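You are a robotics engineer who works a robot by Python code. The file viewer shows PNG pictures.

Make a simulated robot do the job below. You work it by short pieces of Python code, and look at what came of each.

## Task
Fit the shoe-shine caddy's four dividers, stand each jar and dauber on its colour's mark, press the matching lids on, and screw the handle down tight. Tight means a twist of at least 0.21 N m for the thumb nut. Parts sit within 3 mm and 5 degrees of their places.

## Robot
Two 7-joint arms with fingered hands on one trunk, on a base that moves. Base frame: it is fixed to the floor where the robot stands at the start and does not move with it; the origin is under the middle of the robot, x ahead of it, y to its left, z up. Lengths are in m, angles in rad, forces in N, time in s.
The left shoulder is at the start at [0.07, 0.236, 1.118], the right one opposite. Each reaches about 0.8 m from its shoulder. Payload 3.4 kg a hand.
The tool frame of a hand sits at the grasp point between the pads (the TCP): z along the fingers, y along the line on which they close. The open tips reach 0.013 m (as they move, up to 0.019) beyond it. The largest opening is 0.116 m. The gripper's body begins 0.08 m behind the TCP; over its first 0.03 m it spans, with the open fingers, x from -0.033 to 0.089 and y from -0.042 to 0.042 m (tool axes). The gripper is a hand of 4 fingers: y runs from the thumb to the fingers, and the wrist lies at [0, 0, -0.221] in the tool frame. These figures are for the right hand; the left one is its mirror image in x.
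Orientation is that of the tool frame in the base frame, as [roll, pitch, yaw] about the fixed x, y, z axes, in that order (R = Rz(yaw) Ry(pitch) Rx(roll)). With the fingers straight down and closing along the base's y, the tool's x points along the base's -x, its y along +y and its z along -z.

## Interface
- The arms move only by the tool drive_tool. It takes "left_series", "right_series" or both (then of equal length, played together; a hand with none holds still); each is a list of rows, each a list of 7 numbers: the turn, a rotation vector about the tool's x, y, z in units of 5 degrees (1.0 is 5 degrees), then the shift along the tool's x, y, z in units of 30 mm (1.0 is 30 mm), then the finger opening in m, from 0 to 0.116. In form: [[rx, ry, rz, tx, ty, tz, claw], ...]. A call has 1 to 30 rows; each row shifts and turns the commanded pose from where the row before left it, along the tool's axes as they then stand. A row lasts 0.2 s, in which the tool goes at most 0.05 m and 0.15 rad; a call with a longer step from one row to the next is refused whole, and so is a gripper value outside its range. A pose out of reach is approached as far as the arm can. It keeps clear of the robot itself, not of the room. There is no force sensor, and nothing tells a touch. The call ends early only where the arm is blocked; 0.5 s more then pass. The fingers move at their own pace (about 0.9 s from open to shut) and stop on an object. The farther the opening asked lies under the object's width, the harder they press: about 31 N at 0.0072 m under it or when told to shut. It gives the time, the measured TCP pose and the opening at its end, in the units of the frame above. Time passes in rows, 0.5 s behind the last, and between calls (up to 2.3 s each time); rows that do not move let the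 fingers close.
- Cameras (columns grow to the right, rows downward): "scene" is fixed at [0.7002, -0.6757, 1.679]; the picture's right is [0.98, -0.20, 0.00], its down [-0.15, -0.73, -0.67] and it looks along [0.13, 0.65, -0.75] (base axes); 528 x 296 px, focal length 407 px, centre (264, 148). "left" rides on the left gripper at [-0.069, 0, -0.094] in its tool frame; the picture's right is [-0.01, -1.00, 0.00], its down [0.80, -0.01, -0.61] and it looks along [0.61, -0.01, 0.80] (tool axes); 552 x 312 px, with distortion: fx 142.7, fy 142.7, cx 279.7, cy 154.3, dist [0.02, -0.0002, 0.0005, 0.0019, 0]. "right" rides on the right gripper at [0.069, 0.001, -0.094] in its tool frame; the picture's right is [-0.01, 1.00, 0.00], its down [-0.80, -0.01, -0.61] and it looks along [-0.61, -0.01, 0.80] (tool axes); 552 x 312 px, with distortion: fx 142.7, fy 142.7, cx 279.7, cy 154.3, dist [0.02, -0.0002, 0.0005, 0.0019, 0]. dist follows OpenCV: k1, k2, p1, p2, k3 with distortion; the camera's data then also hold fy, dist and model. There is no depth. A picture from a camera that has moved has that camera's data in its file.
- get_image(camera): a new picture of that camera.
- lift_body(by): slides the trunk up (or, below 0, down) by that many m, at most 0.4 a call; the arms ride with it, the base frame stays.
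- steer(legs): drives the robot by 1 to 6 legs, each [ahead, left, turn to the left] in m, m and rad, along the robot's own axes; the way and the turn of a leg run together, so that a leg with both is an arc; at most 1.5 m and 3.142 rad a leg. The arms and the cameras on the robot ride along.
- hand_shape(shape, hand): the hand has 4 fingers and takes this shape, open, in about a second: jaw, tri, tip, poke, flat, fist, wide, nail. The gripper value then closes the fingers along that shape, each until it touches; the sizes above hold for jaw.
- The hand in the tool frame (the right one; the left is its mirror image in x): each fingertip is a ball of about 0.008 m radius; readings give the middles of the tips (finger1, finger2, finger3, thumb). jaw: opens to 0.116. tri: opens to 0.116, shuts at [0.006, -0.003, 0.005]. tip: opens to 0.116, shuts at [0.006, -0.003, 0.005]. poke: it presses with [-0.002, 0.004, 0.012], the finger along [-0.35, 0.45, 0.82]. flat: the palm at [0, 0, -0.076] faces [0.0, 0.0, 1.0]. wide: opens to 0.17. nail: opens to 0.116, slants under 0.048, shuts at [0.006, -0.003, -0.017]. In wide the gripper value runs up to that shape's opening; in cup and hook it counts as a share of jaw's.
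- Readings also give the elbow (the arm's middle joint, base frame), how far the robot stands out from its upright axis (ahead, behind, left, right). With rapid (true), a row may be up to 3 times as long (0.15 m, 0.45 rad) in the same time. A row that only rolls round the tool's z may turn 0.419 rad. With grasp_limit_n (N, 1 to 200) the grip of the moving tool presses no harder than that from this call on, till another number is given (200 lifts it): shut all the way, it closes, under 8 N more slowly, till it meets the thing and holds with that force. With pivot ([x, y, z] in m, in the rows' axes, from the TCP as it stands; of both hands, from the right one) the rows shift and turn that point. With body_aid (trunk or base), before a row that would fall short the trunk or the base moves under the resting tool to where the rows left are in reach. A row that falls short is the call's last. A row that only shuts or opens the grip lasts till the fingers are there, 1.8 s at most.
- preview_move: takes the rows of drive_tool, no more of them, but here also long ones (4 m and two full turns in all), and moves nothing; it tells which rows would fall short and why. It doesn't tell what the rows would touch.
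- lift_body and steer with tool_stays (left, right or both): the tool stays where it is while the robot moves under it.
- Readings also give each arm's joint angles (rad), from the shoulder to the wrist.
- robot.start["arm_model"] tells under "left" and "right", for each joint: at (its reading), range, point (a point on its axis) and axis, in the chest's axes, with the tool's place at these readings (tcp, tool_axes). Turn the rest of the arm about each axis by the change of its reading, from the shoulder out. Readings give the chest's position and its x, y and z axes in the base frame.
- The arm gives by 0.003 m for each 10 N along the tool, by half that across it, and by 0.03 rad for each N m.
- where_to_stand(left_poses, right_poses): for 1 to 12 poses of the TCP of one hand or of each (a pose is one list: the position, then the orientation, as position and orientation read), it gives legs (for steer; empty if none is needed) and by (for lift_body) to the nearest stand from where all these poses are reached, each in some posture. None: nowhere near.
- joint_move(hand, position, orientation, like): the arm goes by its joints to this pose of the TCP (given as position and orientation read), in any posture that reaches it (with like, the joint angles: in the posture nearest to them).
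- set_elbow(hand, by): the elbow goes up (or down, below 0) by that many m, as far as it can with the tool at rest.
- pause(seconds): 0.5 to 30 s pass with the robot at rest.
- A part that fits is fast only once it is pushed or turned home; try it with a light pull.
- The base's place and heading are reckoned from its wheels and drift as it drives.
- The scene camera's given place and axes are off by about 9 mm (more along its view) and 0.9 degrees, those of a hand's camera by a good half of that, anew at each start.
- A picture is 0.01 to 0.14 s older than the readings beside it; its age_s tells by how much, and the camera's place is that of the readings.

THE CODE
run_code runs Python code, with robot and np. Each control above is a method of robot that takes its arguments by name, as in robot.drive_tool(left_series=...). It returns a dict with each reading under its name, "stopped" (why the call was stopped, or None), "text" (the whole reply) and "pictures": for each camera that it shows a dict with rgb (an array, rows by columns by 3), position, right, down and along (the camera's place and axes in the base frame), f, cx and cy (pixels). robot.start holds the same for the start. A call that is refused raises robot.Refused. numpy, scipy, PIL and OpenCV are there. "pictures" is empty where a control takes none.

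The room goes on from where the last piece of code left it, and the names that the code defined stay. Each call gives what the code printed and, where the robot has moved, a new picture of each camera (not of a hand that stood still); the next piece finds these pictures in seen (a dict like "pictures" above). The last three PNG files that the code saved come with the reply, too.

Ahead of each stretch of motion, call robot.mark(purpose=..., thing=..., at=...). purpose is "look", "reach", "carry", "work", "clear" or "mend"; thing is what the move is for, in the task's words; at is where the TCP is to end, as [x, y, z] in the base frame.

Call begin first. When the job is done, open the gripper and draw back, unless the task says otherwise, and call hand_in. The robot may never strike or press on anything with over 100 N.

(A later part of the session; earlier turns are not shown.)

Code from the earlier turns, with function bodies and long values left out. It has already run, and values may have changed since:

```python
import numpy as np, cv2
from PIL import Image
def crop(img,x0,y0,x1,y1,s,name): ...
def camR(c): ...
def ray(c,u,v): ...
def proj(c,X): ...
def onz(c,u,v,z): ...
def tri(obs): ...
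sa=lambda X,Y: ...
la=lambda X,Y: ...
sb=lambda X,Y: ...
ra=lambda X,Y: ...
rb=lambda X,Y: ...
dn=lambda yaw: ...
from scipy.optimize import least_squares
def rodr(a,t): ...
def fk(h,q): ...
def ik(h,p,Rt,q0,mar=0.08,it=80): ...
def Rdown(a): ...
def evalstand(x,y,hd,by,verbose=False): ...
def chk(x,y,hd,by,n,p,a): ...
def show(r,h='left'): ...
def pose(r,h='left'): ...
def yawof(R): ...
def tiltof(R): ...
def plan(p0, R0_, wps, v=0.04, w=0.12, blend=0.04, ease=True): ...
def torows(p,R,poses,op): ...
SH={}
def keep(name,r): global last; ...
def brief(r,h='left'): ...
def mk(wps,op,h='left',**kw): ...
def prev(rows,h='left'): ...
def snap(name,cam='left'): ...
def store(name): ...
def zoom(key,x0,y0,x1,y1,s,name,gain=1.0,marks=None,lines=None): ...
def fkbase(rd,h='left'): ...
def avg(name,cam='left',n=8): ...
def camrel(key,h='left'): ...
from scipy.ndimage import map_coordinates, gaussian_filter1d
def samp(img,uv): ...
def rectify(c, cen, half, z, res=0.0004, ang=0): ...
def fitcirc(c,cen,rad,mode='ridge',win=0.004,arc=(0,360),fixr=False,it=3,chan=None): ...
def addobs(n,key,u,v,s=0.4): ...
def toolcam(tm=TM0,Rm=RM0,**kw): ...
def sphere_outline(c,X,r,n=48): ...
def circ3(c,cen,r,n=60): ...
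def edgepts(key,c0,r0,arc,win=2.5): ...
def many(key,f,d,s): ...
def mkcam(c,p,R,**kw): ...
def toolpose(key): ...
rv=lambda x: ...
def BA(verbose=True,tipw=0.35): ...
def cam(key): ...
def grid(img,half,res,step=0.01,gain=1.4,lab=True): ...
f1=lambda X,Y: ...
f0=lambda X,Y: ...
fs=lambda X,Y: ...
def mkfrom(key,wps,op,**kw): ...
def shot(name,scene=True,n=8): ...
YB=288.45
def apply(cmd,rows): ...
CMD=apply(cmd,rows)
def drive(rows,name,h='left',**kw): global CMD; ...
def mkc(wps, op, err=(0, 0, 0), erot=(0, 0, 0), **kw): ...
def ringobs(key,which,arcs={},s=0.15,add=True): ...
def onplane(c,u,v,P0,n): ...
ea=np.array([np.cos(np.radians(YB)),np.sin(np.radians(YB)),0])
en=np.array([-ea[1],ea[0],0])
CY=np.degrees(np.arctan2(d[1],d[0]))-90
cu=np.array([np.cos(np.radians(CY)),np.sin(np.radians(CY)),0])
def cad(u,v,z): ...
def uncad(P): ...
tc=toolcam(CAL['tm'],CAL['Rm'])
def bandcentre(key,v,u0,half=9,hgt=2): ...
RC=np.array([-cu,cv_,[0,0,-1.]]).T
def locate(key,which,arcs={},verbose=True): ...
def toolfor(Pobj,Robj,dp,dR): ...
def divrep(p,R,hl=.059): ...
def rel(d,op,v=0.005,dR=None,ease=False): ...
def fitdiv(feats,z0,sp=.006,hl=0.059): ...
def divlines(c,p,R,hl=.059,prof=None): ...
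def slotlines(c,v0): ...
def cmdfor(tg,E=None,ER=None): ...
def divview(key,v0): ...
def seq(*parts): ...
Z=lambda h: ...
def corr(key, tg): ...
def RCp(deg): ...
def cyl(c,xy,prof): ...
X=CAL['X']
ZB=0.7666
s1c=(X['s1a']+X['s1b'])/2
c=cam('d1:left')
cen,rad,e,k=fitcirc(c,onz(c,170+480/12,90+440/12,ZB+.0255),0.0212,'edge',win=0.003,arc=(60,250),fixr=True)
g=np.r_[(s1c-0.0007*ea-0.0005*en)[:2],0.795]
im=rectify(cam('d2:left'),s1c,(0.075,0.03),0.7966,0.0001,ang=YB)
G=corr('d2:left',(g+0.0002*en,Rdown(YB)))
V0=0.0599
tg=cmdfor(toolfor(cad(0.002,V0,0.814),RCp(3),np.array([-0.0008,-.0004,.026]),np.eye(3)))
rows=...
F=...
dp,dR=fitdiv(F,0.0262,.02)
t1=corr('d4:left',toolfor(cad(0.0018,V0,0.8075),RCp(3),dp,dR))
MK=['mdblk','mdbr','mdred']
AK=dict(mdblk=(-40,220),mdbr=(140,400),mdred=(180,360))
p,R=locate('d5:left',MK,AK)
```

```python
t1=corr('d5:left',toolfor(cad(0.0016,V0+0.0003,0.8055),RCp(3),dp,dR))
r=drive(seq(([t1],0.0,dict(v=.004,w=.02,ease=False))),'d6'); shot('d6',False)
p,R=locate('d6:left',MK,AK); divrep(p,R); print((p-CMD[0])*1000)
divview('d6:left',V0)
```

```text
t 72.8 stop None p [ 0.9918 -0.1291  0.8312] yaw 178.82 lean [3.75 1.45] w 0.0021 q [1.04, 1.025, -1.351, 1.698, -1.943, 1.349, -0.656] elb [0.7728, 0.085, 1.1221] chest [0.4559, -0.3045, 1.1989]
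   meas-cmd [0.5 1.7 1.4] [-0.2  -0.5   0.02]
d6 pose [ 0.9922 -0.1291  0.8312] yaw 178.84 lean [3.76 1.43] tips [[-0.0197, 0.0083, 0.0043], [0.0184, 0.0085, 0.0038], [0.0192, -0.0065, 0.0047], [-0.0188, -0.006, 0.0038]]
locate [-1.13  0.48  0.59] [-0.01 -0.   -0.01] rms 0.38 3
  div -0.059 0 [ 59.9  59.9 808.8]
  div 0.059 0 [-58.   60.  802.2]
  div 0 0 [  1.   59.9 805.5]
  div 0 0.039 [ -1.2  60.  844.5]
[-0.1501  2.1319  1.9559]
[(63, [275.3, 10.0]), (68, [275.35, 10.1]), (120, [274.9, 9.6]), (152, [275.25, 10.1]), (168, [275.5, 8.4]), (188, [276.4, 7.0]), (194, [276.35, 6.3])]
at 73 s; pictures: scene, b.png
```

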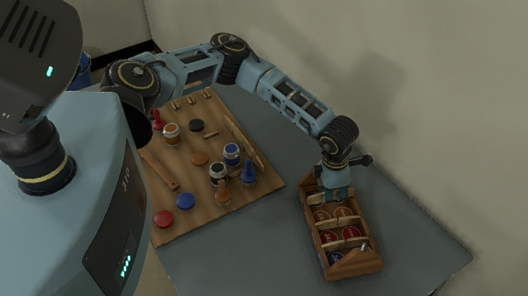

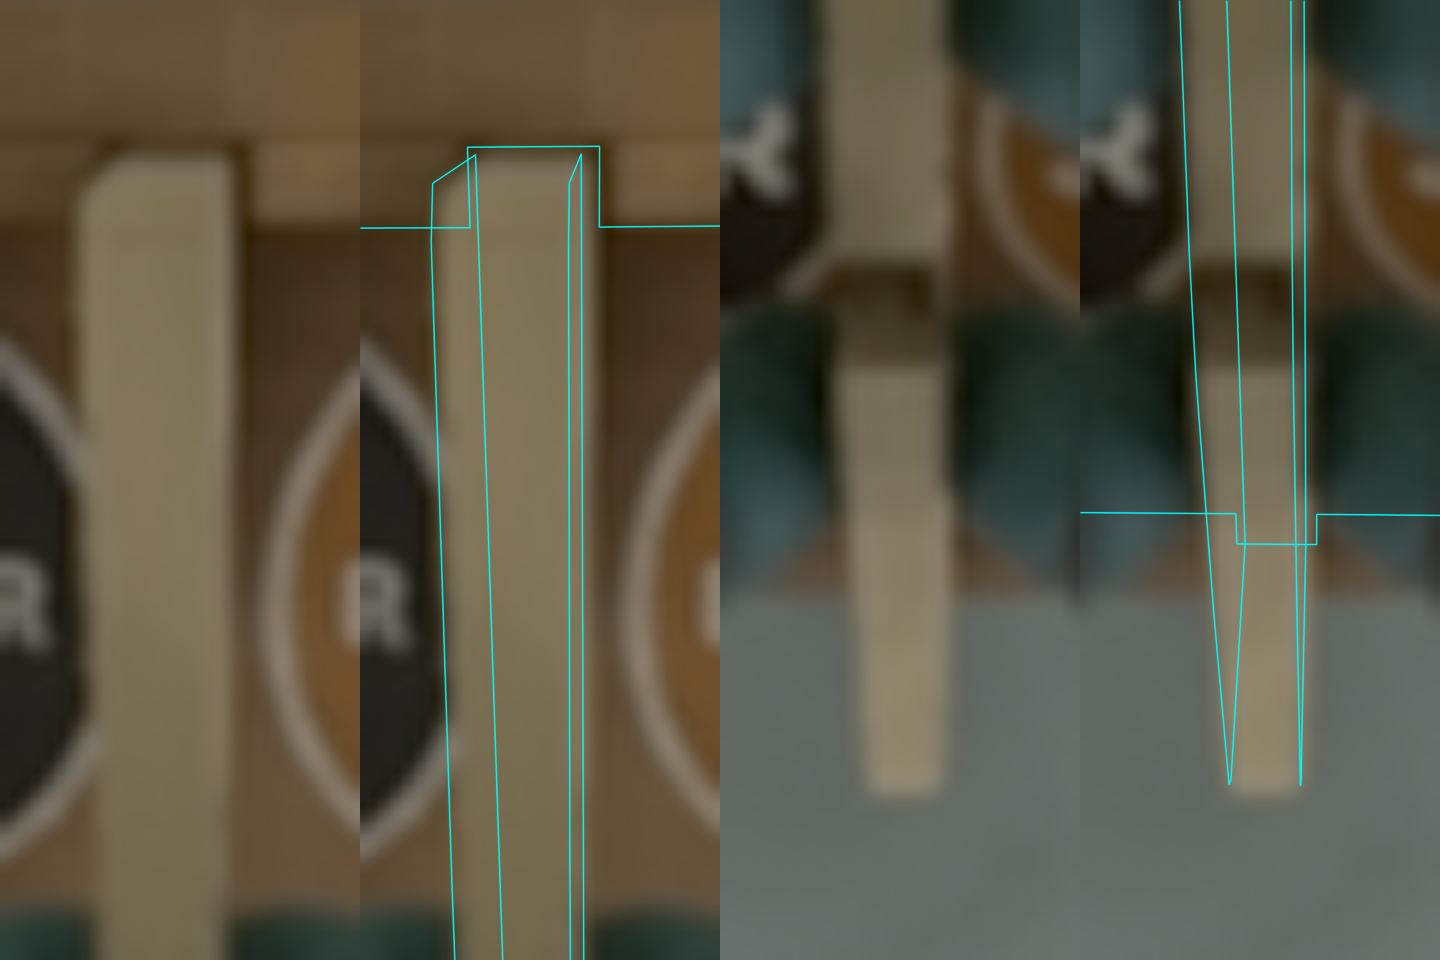

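```python
t1=corr('d6:left',toolfor(cad(0.0012,V0,0.8015),RCp(3),dp,dR)); t2=corr('d6:left',toolfor(cad(0.0003,V0+0.0002,0.7965),RC,dp,dR)); t3=(t2[0]+Z(-.008),t2[1])
robot.mark(purpose='work',thing='third short divider',at=(t3[0]+Z(-.018)).tolist())
r=drive(seq(([t1,t2,t3],0.0,dict(v=.004,w=.022,ease=False,blend=.001))),'d7'); shot('d7',False)
p,R=locate('d7:left',MK,AK); divrep(p,R); e=(p-CMD[0])*1000; print(e)
divview('d7:left',V0)
if e[2]<3.0:
    r=drive(rel(Z(-0.0205),0.0,v=.007),'d8'); shot('d8',False); p,R=locate('d8:left',MK[:2],AK); divrep(p,R); print((p-CMD[0])*1000); divview('d8:left',V0)
```

```text
t 74.3 stop None p [ 0.9925 -0.1301  0.8146] yaw 178.88 lean [0.09 1.64] w 0.0021 q [1.031, 0.967, -1.356, 1.592, -1.902, 1.363, -0.712] elb [0.7809, 0.0711, 1.1145] chest [0.4561, -0.3045, 1.1989]
   meas-cmd [0.4 0.6 1.6] [-0.12 -0.02  0.04]
d7 pose [ 0.9929 -0.1292  0.8153] yaw 178.80 lean [0.04 1.64] tips [[-0.0197, 0.0083, 0.0043], [0.0184, 0.0085, 0.0038], [0.0192, -0.0065, 0.0047], [-0.0188, -0.006, 0.0038]]
locate [-0.29  0.33  0.42] [-0.01 -0.    0.04] rms 0.23 3
  div -0.059 0 [ 59.8  59.8 788.7]
  div 0.059 0 [-58.2  59.9 789.8]
  div 0 0 [  0.8  59.8 789.3]
  div 0 0.039 [  1.2  59.8 828.3]
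[0.5861 1.8243 2.742 ]
[(63, [275.25, 9.9]), (68, [275.2, 10.0]), (120, [274.9, 9.6]), (152, [276.6, 12.8]), (168, [275.5, 8.4]), (188, [276.35, 6.9]), (194, [276.4, 6.4])]
t 75.4 stop None p [ 0.9921 -0.1286  0.7975] yaw 178.99 lean [0.37 1.63] w 0.002 q [1.004, 0.946, -1.368, 1.552, -1.92, 1.319, -0.723] elb [0.7786, 0.0672, 1.1065] chest [0.4544, -0.3062, 1.2018]
   meas-cmd [0.  2.1 5. ] [-0.13 -0.31  0.16]
d8 pose [ 0.9933 -0.1281  0.7969] yaw 179.00 lean [0.35 1.58] tips [[-0.0197, 0.0083, 0.0043], [0.0184, 0.0085, 0.0038], [0.0192, -0.0065, 0.0047], [-0.0177, -0.0062, 0.0045]]
locate [-0.76 -0.18  0.43] [-0.   -0.   -0.04] rms 0.4 2
  div -0.059 0 [ 59.8  60.4 770.6]
  div 0.059 0 [-58.2  60.3 771.1]
  div 0 0 [  0.8  60.3 770.9]
  div 0 0.039 [  0.9  60.3 809.9]
[0.4517 2.3482 4.8362]
[(63, [275.2, 9.8]), (68, [275.2, 10.0]), (120, [274.8, 9.4]), (152, [275.85, 9.1]), (168, [275.6, 8.2]), (188, [276.45, 7.9]), (194, [276.7, 7.0])]
at 75 s; pictures: scene, left, b.png
```

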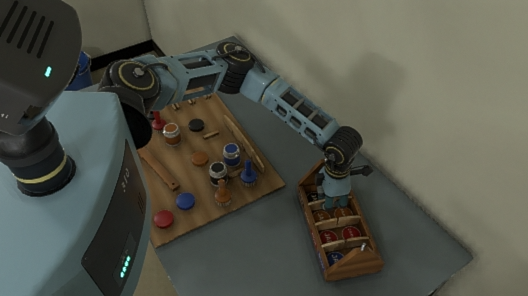

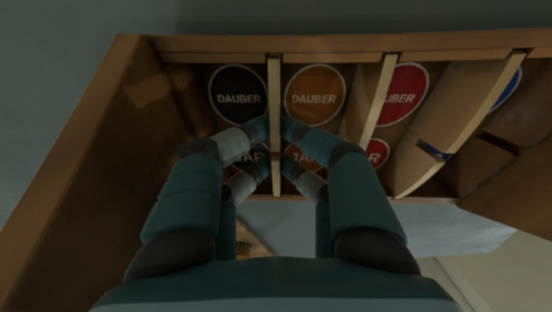

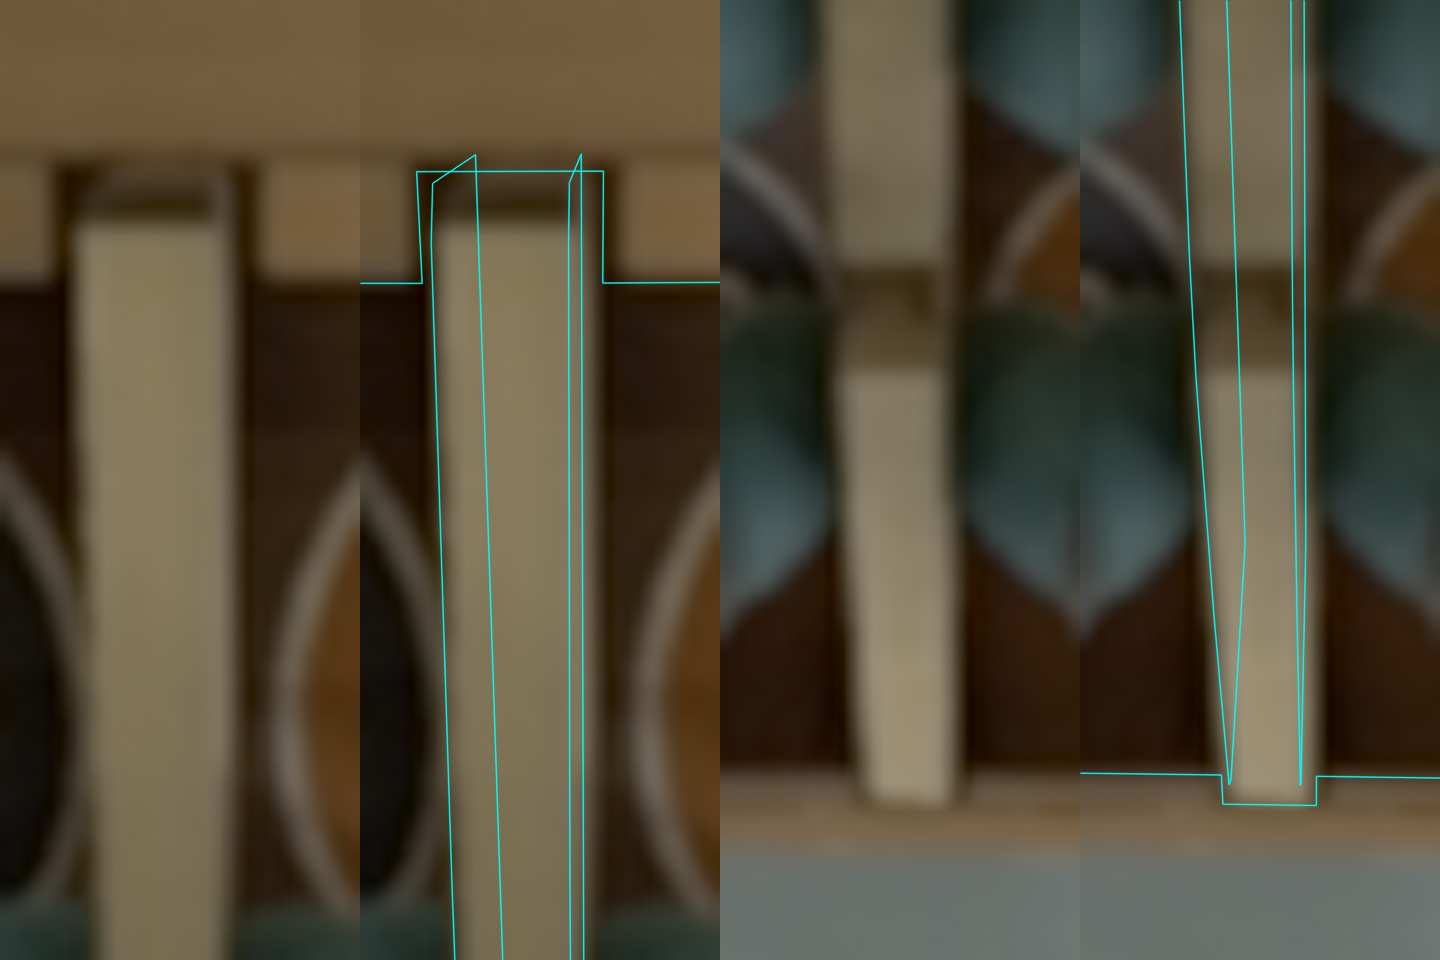

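```python
robot.mark(purpose='clear',thing='third short divider',at=(CMD[0]+Z(.07)).tolist())
r=drive(seq(([(CMD[0]+Z(.002),CMD[1])],0.0),('grip',0.017),([(CMD[0]+[0,-.002,.06],CMD[1])],0.017,dict(v=.03,ease=False))),'d9'); shot('d9')
Lc=(X['la']+X['lb'])/2; g=np.r_[(Lc-0.0597*ea)[:2],0.7935]; YL=YB-180
G=cmdfor((g+Z(.05),Rdown(YL)),np.array([0.0,0.001,0.0]),np.zeros(3))
rows=seq(([(CMD[0]+[0,-0.003,.105],CMD[1]),((0.90,0.03,0.965),Rdown(145)),(G[0]+Z(.085),G[1]),(G[0]+Z(.04),G[1])],0.028,dict(v=.042,w=.13,blend=.04)),([G],0.028,dict(v=.02))); print(len(rows)); prev(rows)
robot.mark(purpose='reach',thing='long divider',at=g.tolist())
r=drive(rows,'e1'); p,R=shot('e1'); print((p-g)@ea,(p-g)@en,(p-g)[2])
im=rectify(cam('e1:left'),Lc-0.04*ea,(0.09,0.035),0.7966,0.0001,ang=YB); Image.fromarray(grid(im,(0.09,0.035),0.0001)).save('c.png')
zoom('d9:left',100,0,460,260,4,'a.png',1.4)
```

```text
t 77.2 stop None p [ 0.9939 -0.1317  0.8515] yaw 178.76 lean [0.38 1.52] w 0.0192 q [1.08, 0.998, -1.321, 1.658, -1.869, 1.443, -0.696] elb [0.781, 0.0782, 1.127] chest [0.4554, -0.3055, 1.1994]
   meas-cmd [ 1.8  1.  -1. ] [-0.24 -0.31 -0.07]
d9 pose [ 0.9939 -0.1312  0.8519] yaw 178.79 lean [0.34 1.53] tips [[-0.0178, 0.0171, 0.0044], [0.0182, 0.0152, 0.0039], [0.0192, -0.0173, 0.0038], [-0.0183, -0.0165, 0.004]]
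19
preview: every row is in reach
left fingertips at the last pose, as now bent (base frame): [[0.813, 0.179, 0.839], [0.8, 0.214, 0.839], [0.768, 0.204, 0.839], [0.78, 0.169, 0.839]]
t 81.4 stop None p [0.7894 0.1916 0.8443] yaw 108.80 lean [0.27 0.03] w 0.0293 q [1.164, 2.103, -1.777, 1.936, -1.569, 0.972, -2.758] elb [0.5337, 0.1761, 1.2356] chest [0.4534, -0.3035, 1.195]
   meas-cmd [-2.   1.6  0.8] [ 0.03 -0.27  0.35]
e1 pose [0.7905 0.1918 0.8439] yaw 108.77 lean [0.27 0.02] tips [[-0.0188, 0.0221, 0.0042], [0.0186, 0.0218, 0.0043], [0.0198, -0.0223, 0.0053], [-0.018, -0.0221, 0.0045]]
-0.0010746768635593886 -0.0005916855417054911 0.05035540250662218
at 81 s; pictures: scene, left, c.png, a.png
```

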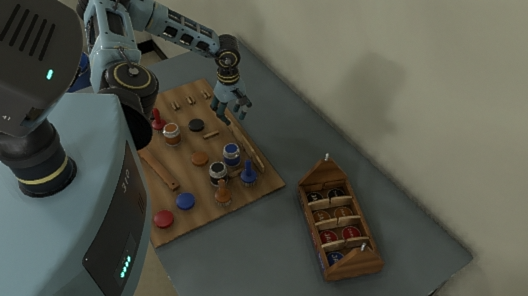

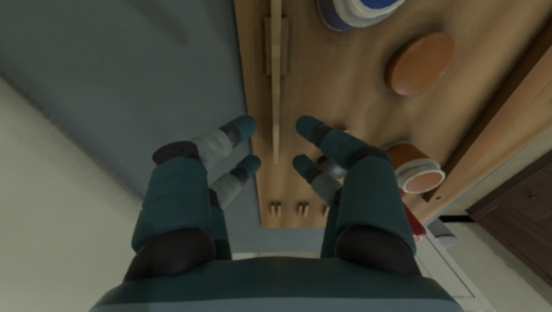

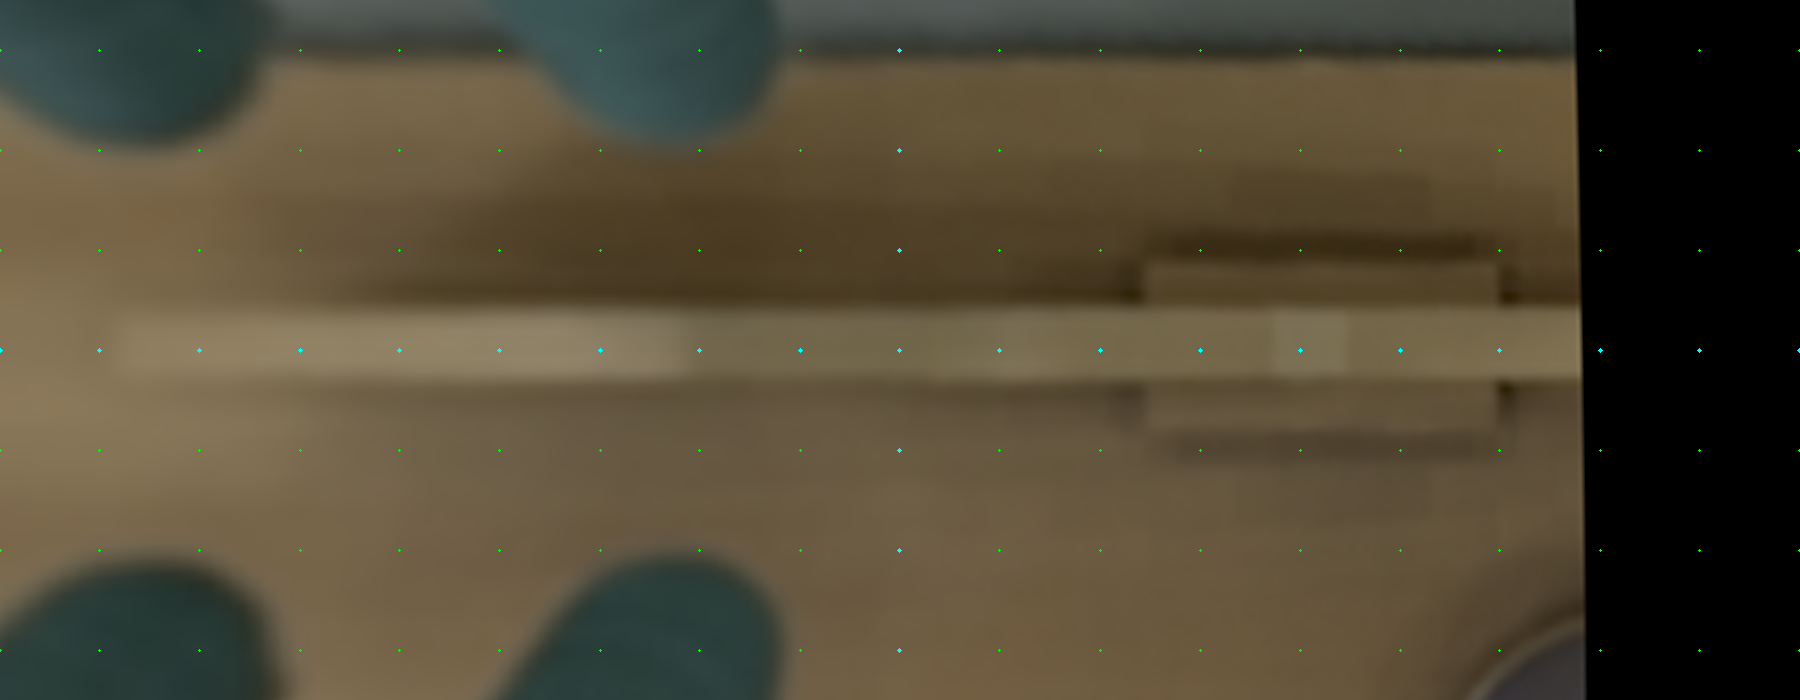

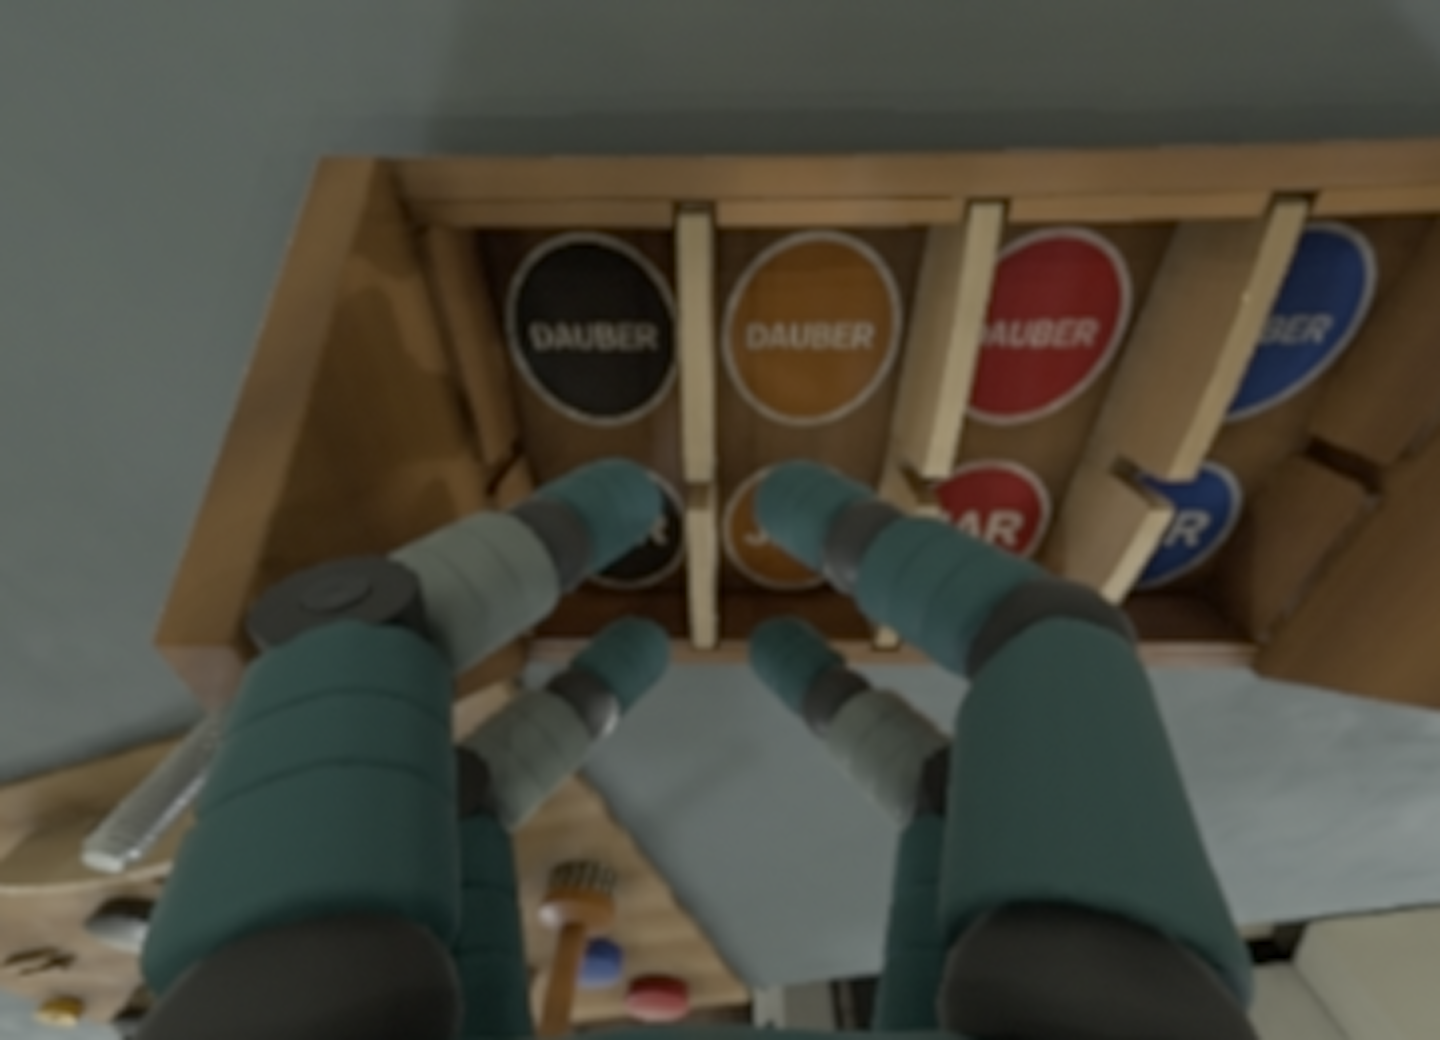

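```python
g=np.r_[(Lc+0.0007*ea+0.0006*en-0.0597*ea)[:2],0.7935]
G=corr('e1:left',(g,Rdown(YL)))
r=drive(seq(([G],0.022,dict(v=.016))),'e2'); p,R=shot('e2',False); print((p-g)@ea,(p-g)@en,(p-g)[2])
im=rectify(cam('e2:left'),Lc-0.04*ea,(0.09,0.025),0.7966,0.0001,ang=YB); Image.fromarray(grid(im,(0.09,0.025),0.0001)).save('c.png')
```

```text
t 82.8 stop None p [0.792  0.1904 0.7932] yaw 108.52 lean [ 0.  -0.3] w 0.0217 q [1.133, 1.969, -1.897, 1.833, -1.583, 0.82, -2.738] elb [0.5681, 0.1817, 1.2222] chest [0.4536, -0.3035, 1.195]
   meas-cmd [-1.1  1.7  0.1] [-0.28 -0.28  0.39]
e2 pose [0.7923 0.1912 0.793 ] yaw 108.46 lean [-0.08 -0.28] tips [[-0.02, 0.0192, 0.0053], [0.0187, 0.0198, 0.0039], [0.0194, -0.0172, 0.0038], [-0.0177, -0.0183, 0.0048]]
-0.0005770557811641685 0.0002864559897194481 -0.00047071383230046226
at 83 s; pictures: scene, left, c.png
```

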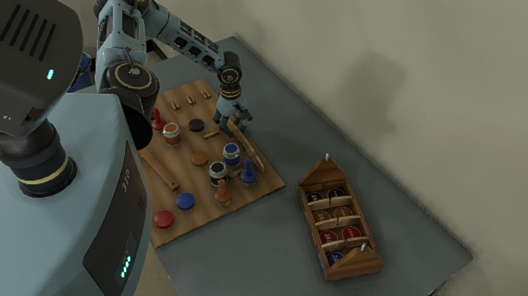

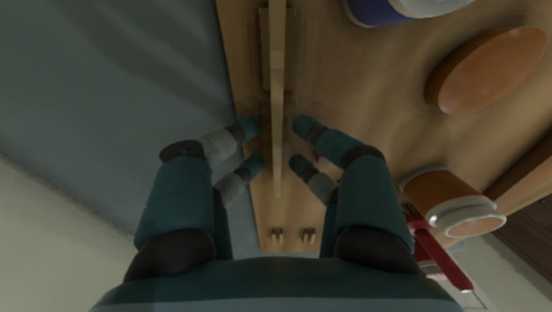

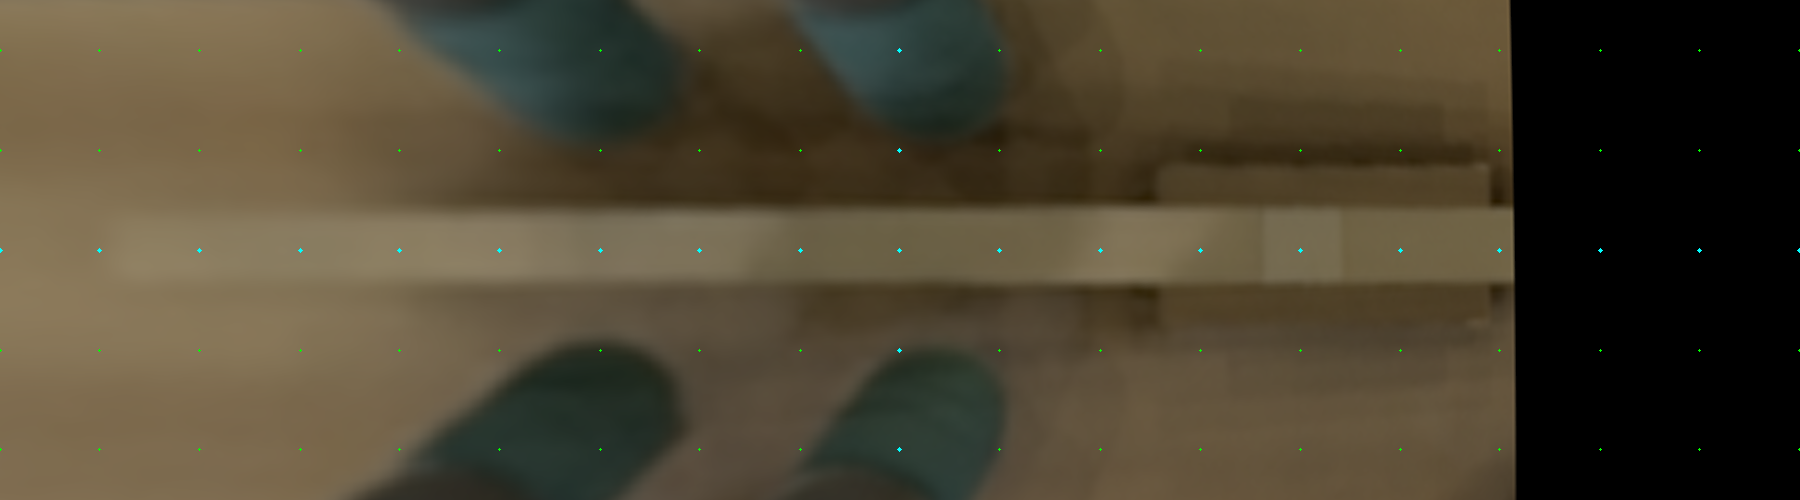

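```python
r=drive(seq(('grip',0.0)),'e3'); shot('e3',False,4)
def RL(yaw=0,pitch=0):  # long divider frame in the caddy: x along +v, z down
    return rv(Z(np.radians(yaw)))@rv(cu*np.radians(pitch))@Rdown(CY+90)
dp=np.array([-0.0605,0,0.0247]); dR=np.eye(3); E0=np.array([0.0006,0.0012,0.0012])
tg=cmdfor(toolfor(cad(0,0,0.822),RL(16),dp,dR))
rows=seq(([(CMD[0]+Z(.024),CMD[1])],0.0,dict(v=.012,ease=False)),
         ([(CMD[0]+Z(.135),CMD[1]),(tg[0]+Z(.11),tg[1]),(tg[0]+Z(.06),tg[1])],0.0,dict(v=.038,w=.12,blend=.04)),([(tg[0]+Z(.012),tg[1])],0.0,dict(v=.017,ease=False)),([tg],0.0,dict(v=.006,ease=False))); print(len(rows))
robot.mark(purpose='carry',thing='long divider',at=tg[0].tolist())
r=drive(rows,'e4'); shot('e4')
zoom('e4:left',130,0,430,260,5,'a.png',1.5); zoom('e4:scene',280,130,410,290,7,'b.png',1.4)
```

```text
t 84.3 stop None p [0.7915 0.1902 0.7933] yaw 108.35 lean [-0.05 -0.14] w 0.001 q [1.133, 1.97, -1.897, 1.834, -1.583, 0.82, -2.738] elb [0.5676, 0.1817, 1.2229] chest [0.4533, -0.3035, 1.195]
   meas-cmd [-1.6  1.5  0.2] [-0.11 -0.22  0.21]
e3 pose [0.7918 0.1909 0.7931] yaw 108.34 lean [-0.1  -0.21] tips [[-0.0189, 0.0093, 0.0038], [0.019, 0.01, 0.0042], [0.0184, -0.0065, 0.0047], [-0.018, -0.0065, 0.0038]]
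22
t 89.2 stop None p [ 0.9775 -0.1295  0.8461] yaw 105.83 lean [0.3  0.32] w 0.001 q [1.112, 1.061, -1.393, 1.735, -1.836, 1.386, -1.939] elb [0.7723, 0.092, 1.1312] chest [0.4559, -0.3054, 1.1967]
   meas-cmd [0.3 1.2 0.6] [ 0.22 -0.2   0.1 ]
e4 pose [ 0.978  -0.1283  0.8471] yaw 105.88 lean [0.31 0.31] tips [[-0.0189, 0.0093, 0.0038], [0.0184, 0.0097, 0.0045], [0.0186, -0.006, 0.0032], [-0.018, -0.0065, 0.0038]]
at 89 s; pictures: scene, left, a.png, b.png
```

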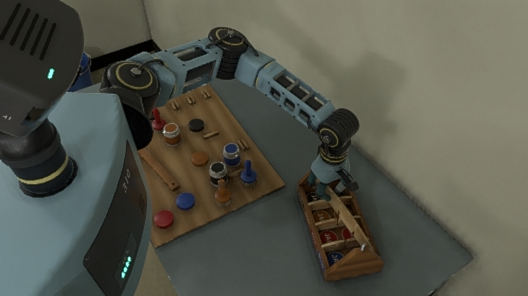

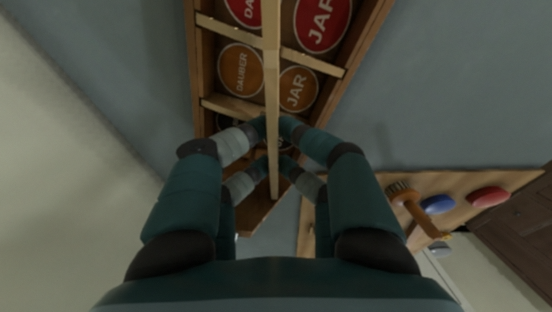

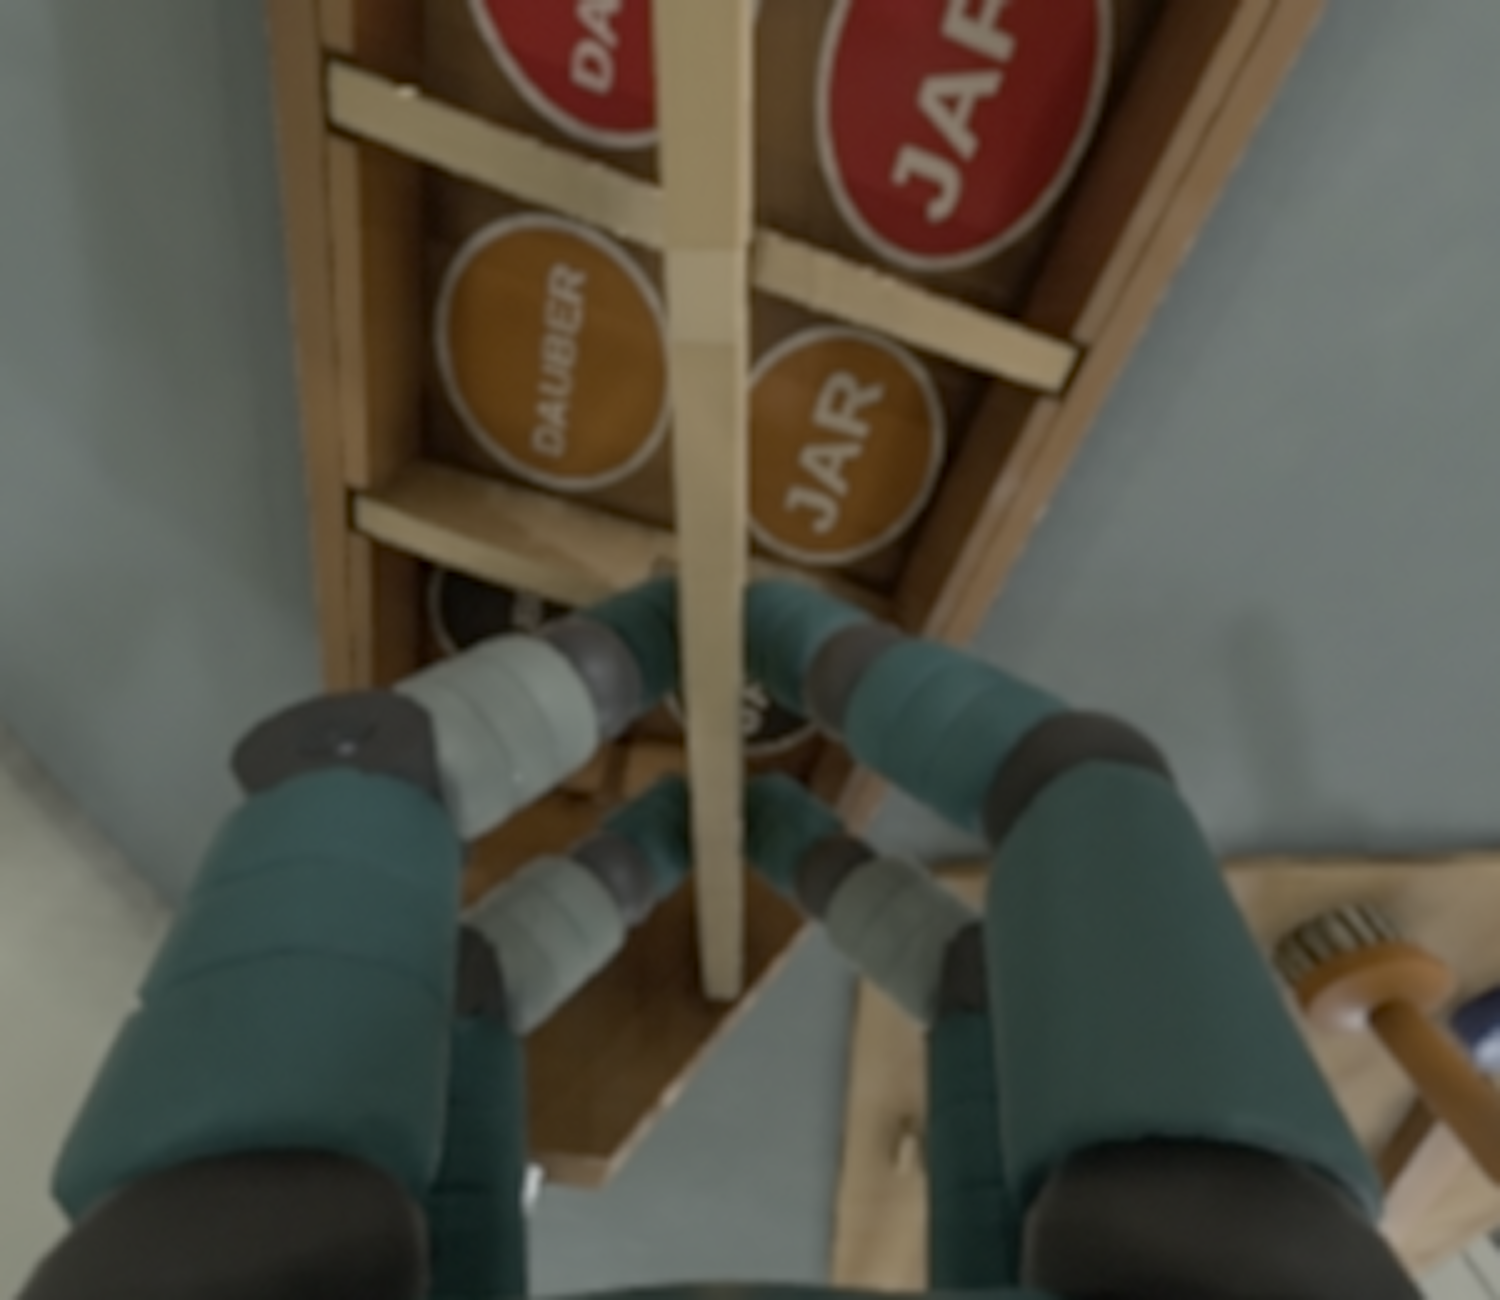

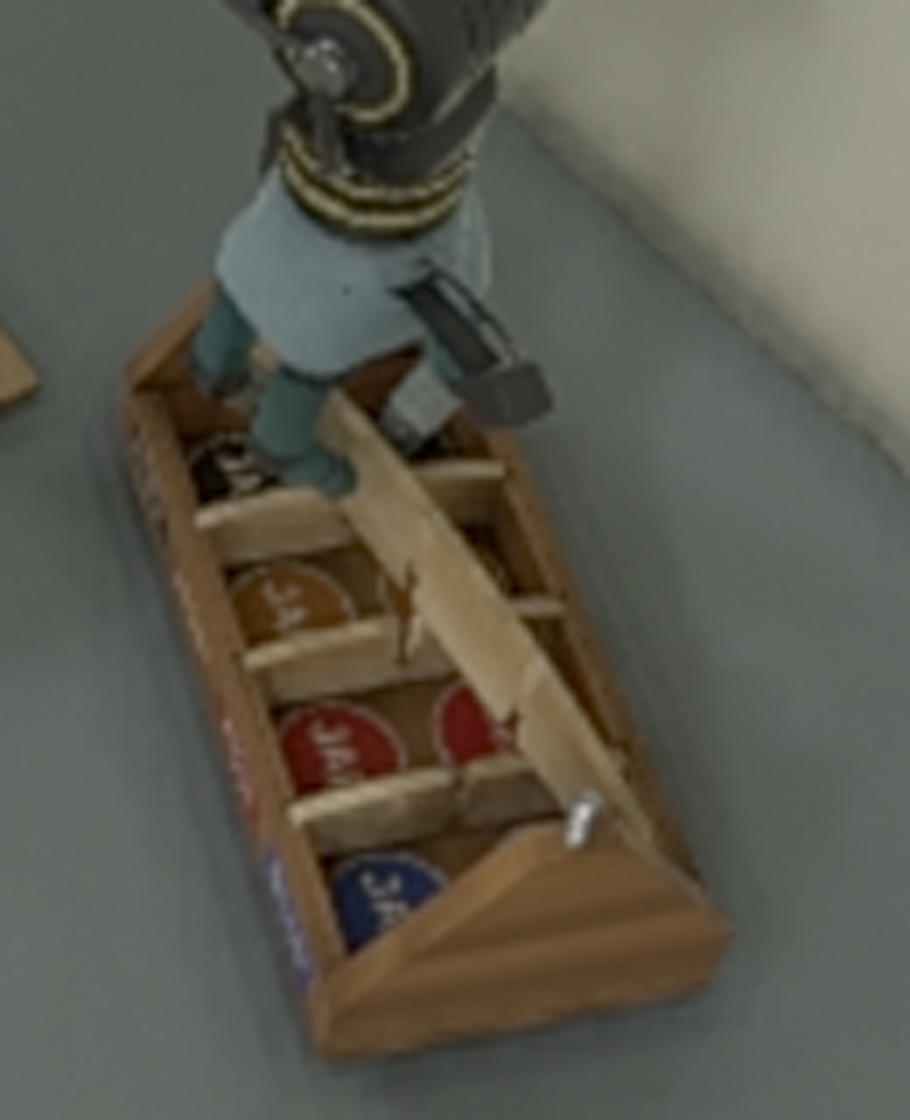

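```python
AK=dict(mdbr=(-100,130),mjbr=(70,300),mjred=(0,200))
p,R=locate('e4:left',['mdbr','mjbr','mjred'],AK); print((p-CMD[0])*1000)
ims=[zoom(k,252,v0,292,v0+105,9,'b.png',1.3) for k,v0 in(('e4:left',0),('e4:left',105),('e3:left',0),('e3:left',105),('e2:left',0))]
Image.fromarray(np.hstack(ims)).save('b.png')
def edges(key,v,u0,u1,hgt=1.5,thr=0.25):
    us=np.arange(u0,u1,0.1); V=np.mean([samp(SH[key]['rgb'],np.stack([us,0*us+v+dv],1)) for dv in np.arange(-hgt,hgt+.1,.5)],0)
    s=gaussian_filter1d(V.mean(1),4,order=1)*10; a=np.abs(s)
    i=np.where((a[1:-1]>a[:-2])&(a[1:-1]>=a[2:])&(a[1:-1]>max(3,thr*a.max())))[0]+1
    return [(round(float(us[j]),1),int(s[j])) for j in i]
for v in (4,15,25,33,58,64,72,80,100,108,122,130,147,165,180,192,197): print(v,edges('e4:left',v,256,286,thr=.15))
```

```text
locate [-0.58  0.67  0.12] [-0.    0.    0.04] rms 0.12 3
[0.3077 2.9829 1.6871]
4 [(260.8, 24), (277.9, 12), (280.8, -32)]
15 [(261.2, 23), (277.9, 12), (280.2, -38)]
25 [(261.7, 20), (277.8, 10), (280.2, -36)]
33 [(262.0, 26), (277.8, 12), (280.2, -38)]
58 [(258.0, 12), (260.9, -14), (263.2, 25), (279.1, -36), (282.6, 7)]
64 [(261.1, 13), (264.0, 14), (276.9, 7), (279.5, -35)]
72 [(263.2, 20), (277.0, 10), (279.4, -31), (282.1, 10), (285.1, -6)]
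80 [(263.1, 19), (277.0, 9), (279.4, -28)]
100 [(265.2, 22), (276.9, 9), (279.2, -33)]
108 [(265.9, 13), (276.8, 6), (279.1, -31), (281.6, 9)]
122 [(266.1, 25), (278.2, -26)]
130 [(266.6, 26), (278.3, -26)]
147 [(267.6, 28), (278.0, -15), (280.9, -7)]
165 [(268.8, 26), (278.2, -26)]
180 [(261.0, -5), (263.9, -3), (269.8, 20), (278.3, -21)]
192 [(270.7, 22), (278.1, -20), (284.8, 15)]
197 [(271.0, 18), (277.9, -17), (281.0, 12)]
at 89 s; pictures: b.png
```

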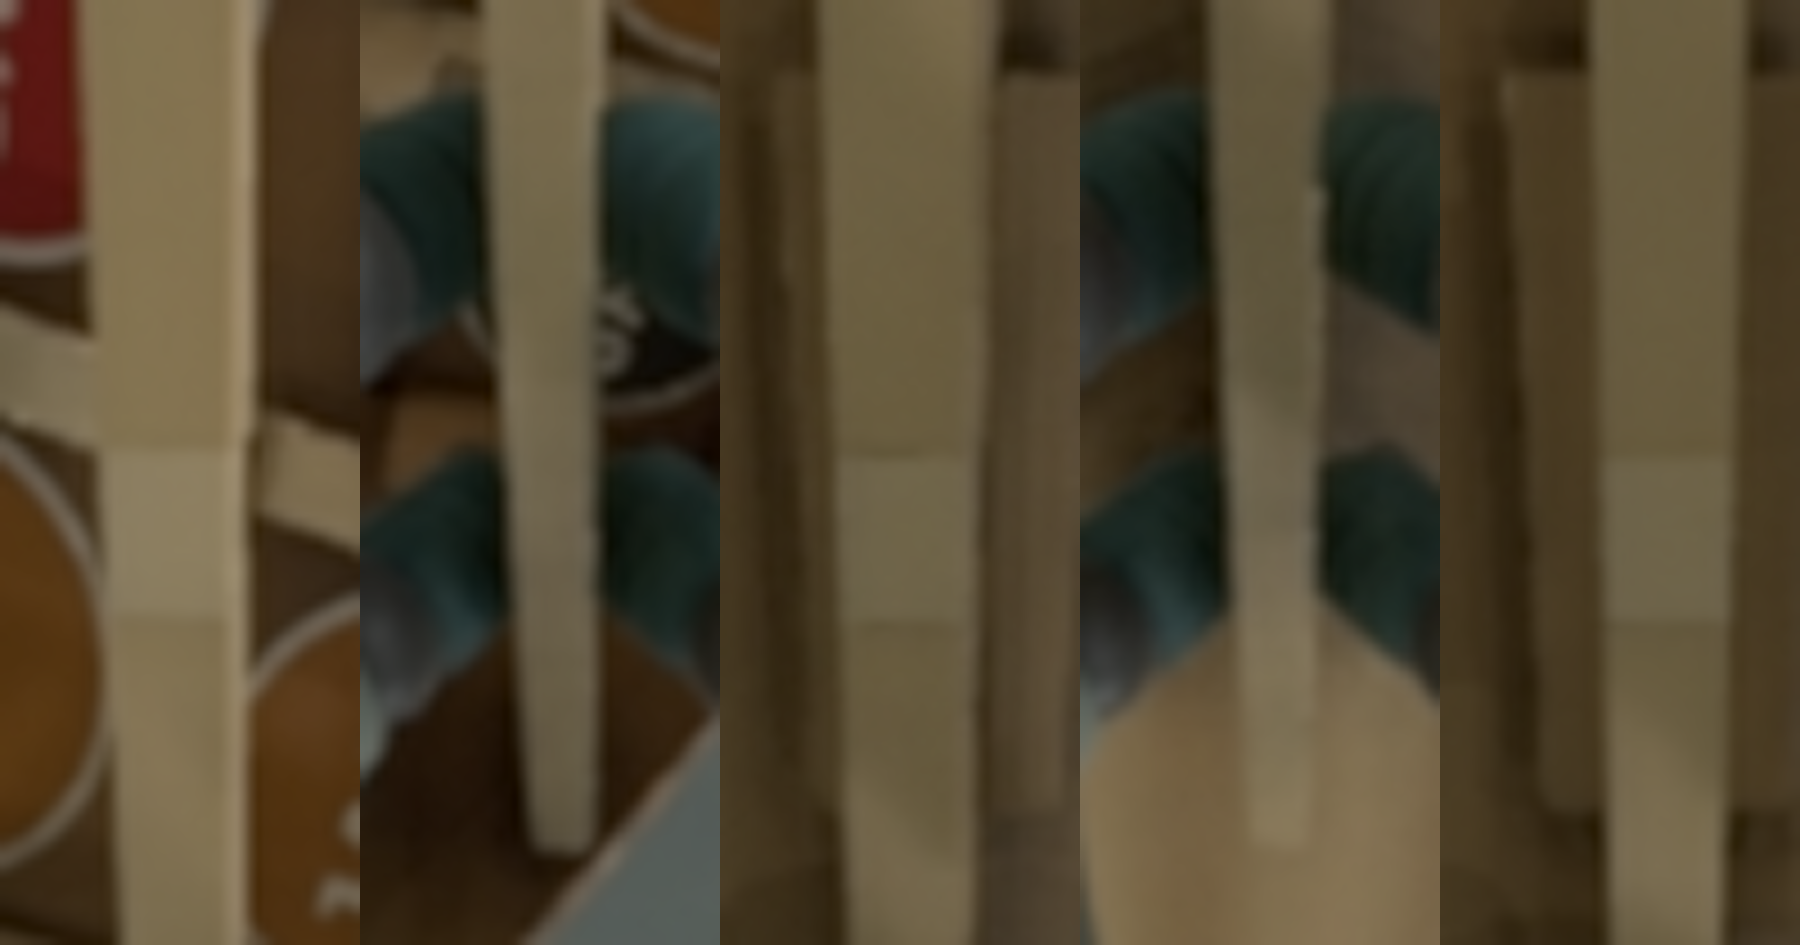

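```python
HL=0.119
htop=lambda a:0.039-0.009*(np.abs(a)/HL)**1.8
def fitlong(left,rtop,rbot,patch,vend,z0,lbot=(),sp=.006):
    aa=np.linspace(-.04,HL,60)
    def curve(x,s,top):
        h=htop(aa) if top else 0*aa+0.001
        return proj(tc,x[:3]+(rv(x[3:6])@np.stack([aa,0*aa+s*x[6],-h])).T)
    def f(x):
        o=[(x[2]+.06*0-z0)/.001,x[4]/sp,x[3]/.06,x[5]/.02,(x[6]-.0031)/.0002]
        for pts,s,top,sg in((left,1,1,.25),(rtop,-1,1,.3),(rbot,-1,0,.35),(lbot,1,0,.35)):
            q=curve(x,s,top)
            for v,u in pts: o.append((np.interp(v,q[:,1],q[:,0])-u)/sg)
        Pt=lambda a,h:proj(tc,x[:3]+rv(x[3:6])@[a,0,-h])[0]
        o+=[((Pt(-.0035,.039)[1]+Pt(.0035,.039)[1])/2-np.mean(patch))/.4,(Pt(.1187,.030)[1]-vend)/.5]
        return np.array(o)
    o=least_squares(f,[-.06,0,z0,0,0,0,.0031],x_scale=1e-3); print('fit',o.x[:3],np.degrees(o.x[3:6]),o.x[6],np.round(o.fun,1)); return o.x[:3],rv(o.x[3:6])
left=[(4,260.8),(15,261.2),(25,261.7),(33,262.0),(58,263.2),(72,263.4),(100,265.2),(122,266.1),(130,266.6),(147,267.6),(165,268.8),(180,269.8),(192,270.7),(197,271.0)]
rtop=[(4,277.9),(15,277.9),(25,277.8),(33,277.8),(64,276.9),(72,277),(80,277),(100,276.9),(108,276.8),(122,277.6),(130,277.6),(192,277.7)]
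rbot=[(4,280.6),(15,280.2),(25,280.2),(33,280.2),(72,279.4),(80,279.4),(100,279.2),(108,279.1)]
dp,dR=fitlong(left,rtop,rbot,(50,68.7),200,0.0242)
def longrep(p,R):
    for a,h in ((-HL,0),(0,0),(HL,0),(0,.039)): print('  long',a,h,np.round(uncad(p+R@(dp+dR@[a,0,-h]))*1000,1))
longrep(p,R)
LP=[(-HL,0),(-HL,.03)]+[(a,htop(a)) for a in np.linspace(-HL,HL,21)]+[(HL,0),(-HL,0)]
zoom('e4:scene',300,160,390,270,10,'b.png',1.4,lines=divlines(cam('e4:scene'),p,R,prof=LP))
# the cross dividers' notches, from the last view of them
c=cam('d9:left'); locate('d9:left',['mdblk','mdbr','mdred'],dict(mdblk=(-40,220),mdbr=(140,400),mdred=(180,360))); c=cam('d9:left')
im=rectify(c,cad(0,0,0),(0.13,0.03),0.810,0.00015,ang=CY-90); Image.fromarray(grid(im,(0.13,0.03),0.00015,step=.005)).save('c.png')
```

```text
fit [-0.0609  0.0011  0.0236] [2.2255 0.1452 0.0688] 0.0031990732613417674 [-0.6  0.4  0.6  0.1  0.5 -0.7 -0.3 -0.5 -0.2 -0.3  1.6  0.   1.   0.8  0.5 -0.1 -0.4 -0.8 -0.6 -0.7 -0.9 -0.8 -0.9  1.6  1.2  1.1  1.2  1.5 -1.3 -1.3 -1.2
 -0.4  0.4 -0.  -0.3  0.5  0.2  0.1  0.1  0.1 -0.4]
  long -0.119 0 [  34.2 -112.4  822.6]
  long 0 0 [  1.2   1.9 823.4]
  long 0.119 0 [-31.8 116.2 824.1]
  long 0 0.039 [  2.5   2.  862.4]
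locate [-1.05  0.02  0.75] [-0.01 -0.01  0.04] rms 0.57 3
at 89 s; pictures: b.png, c.png
```

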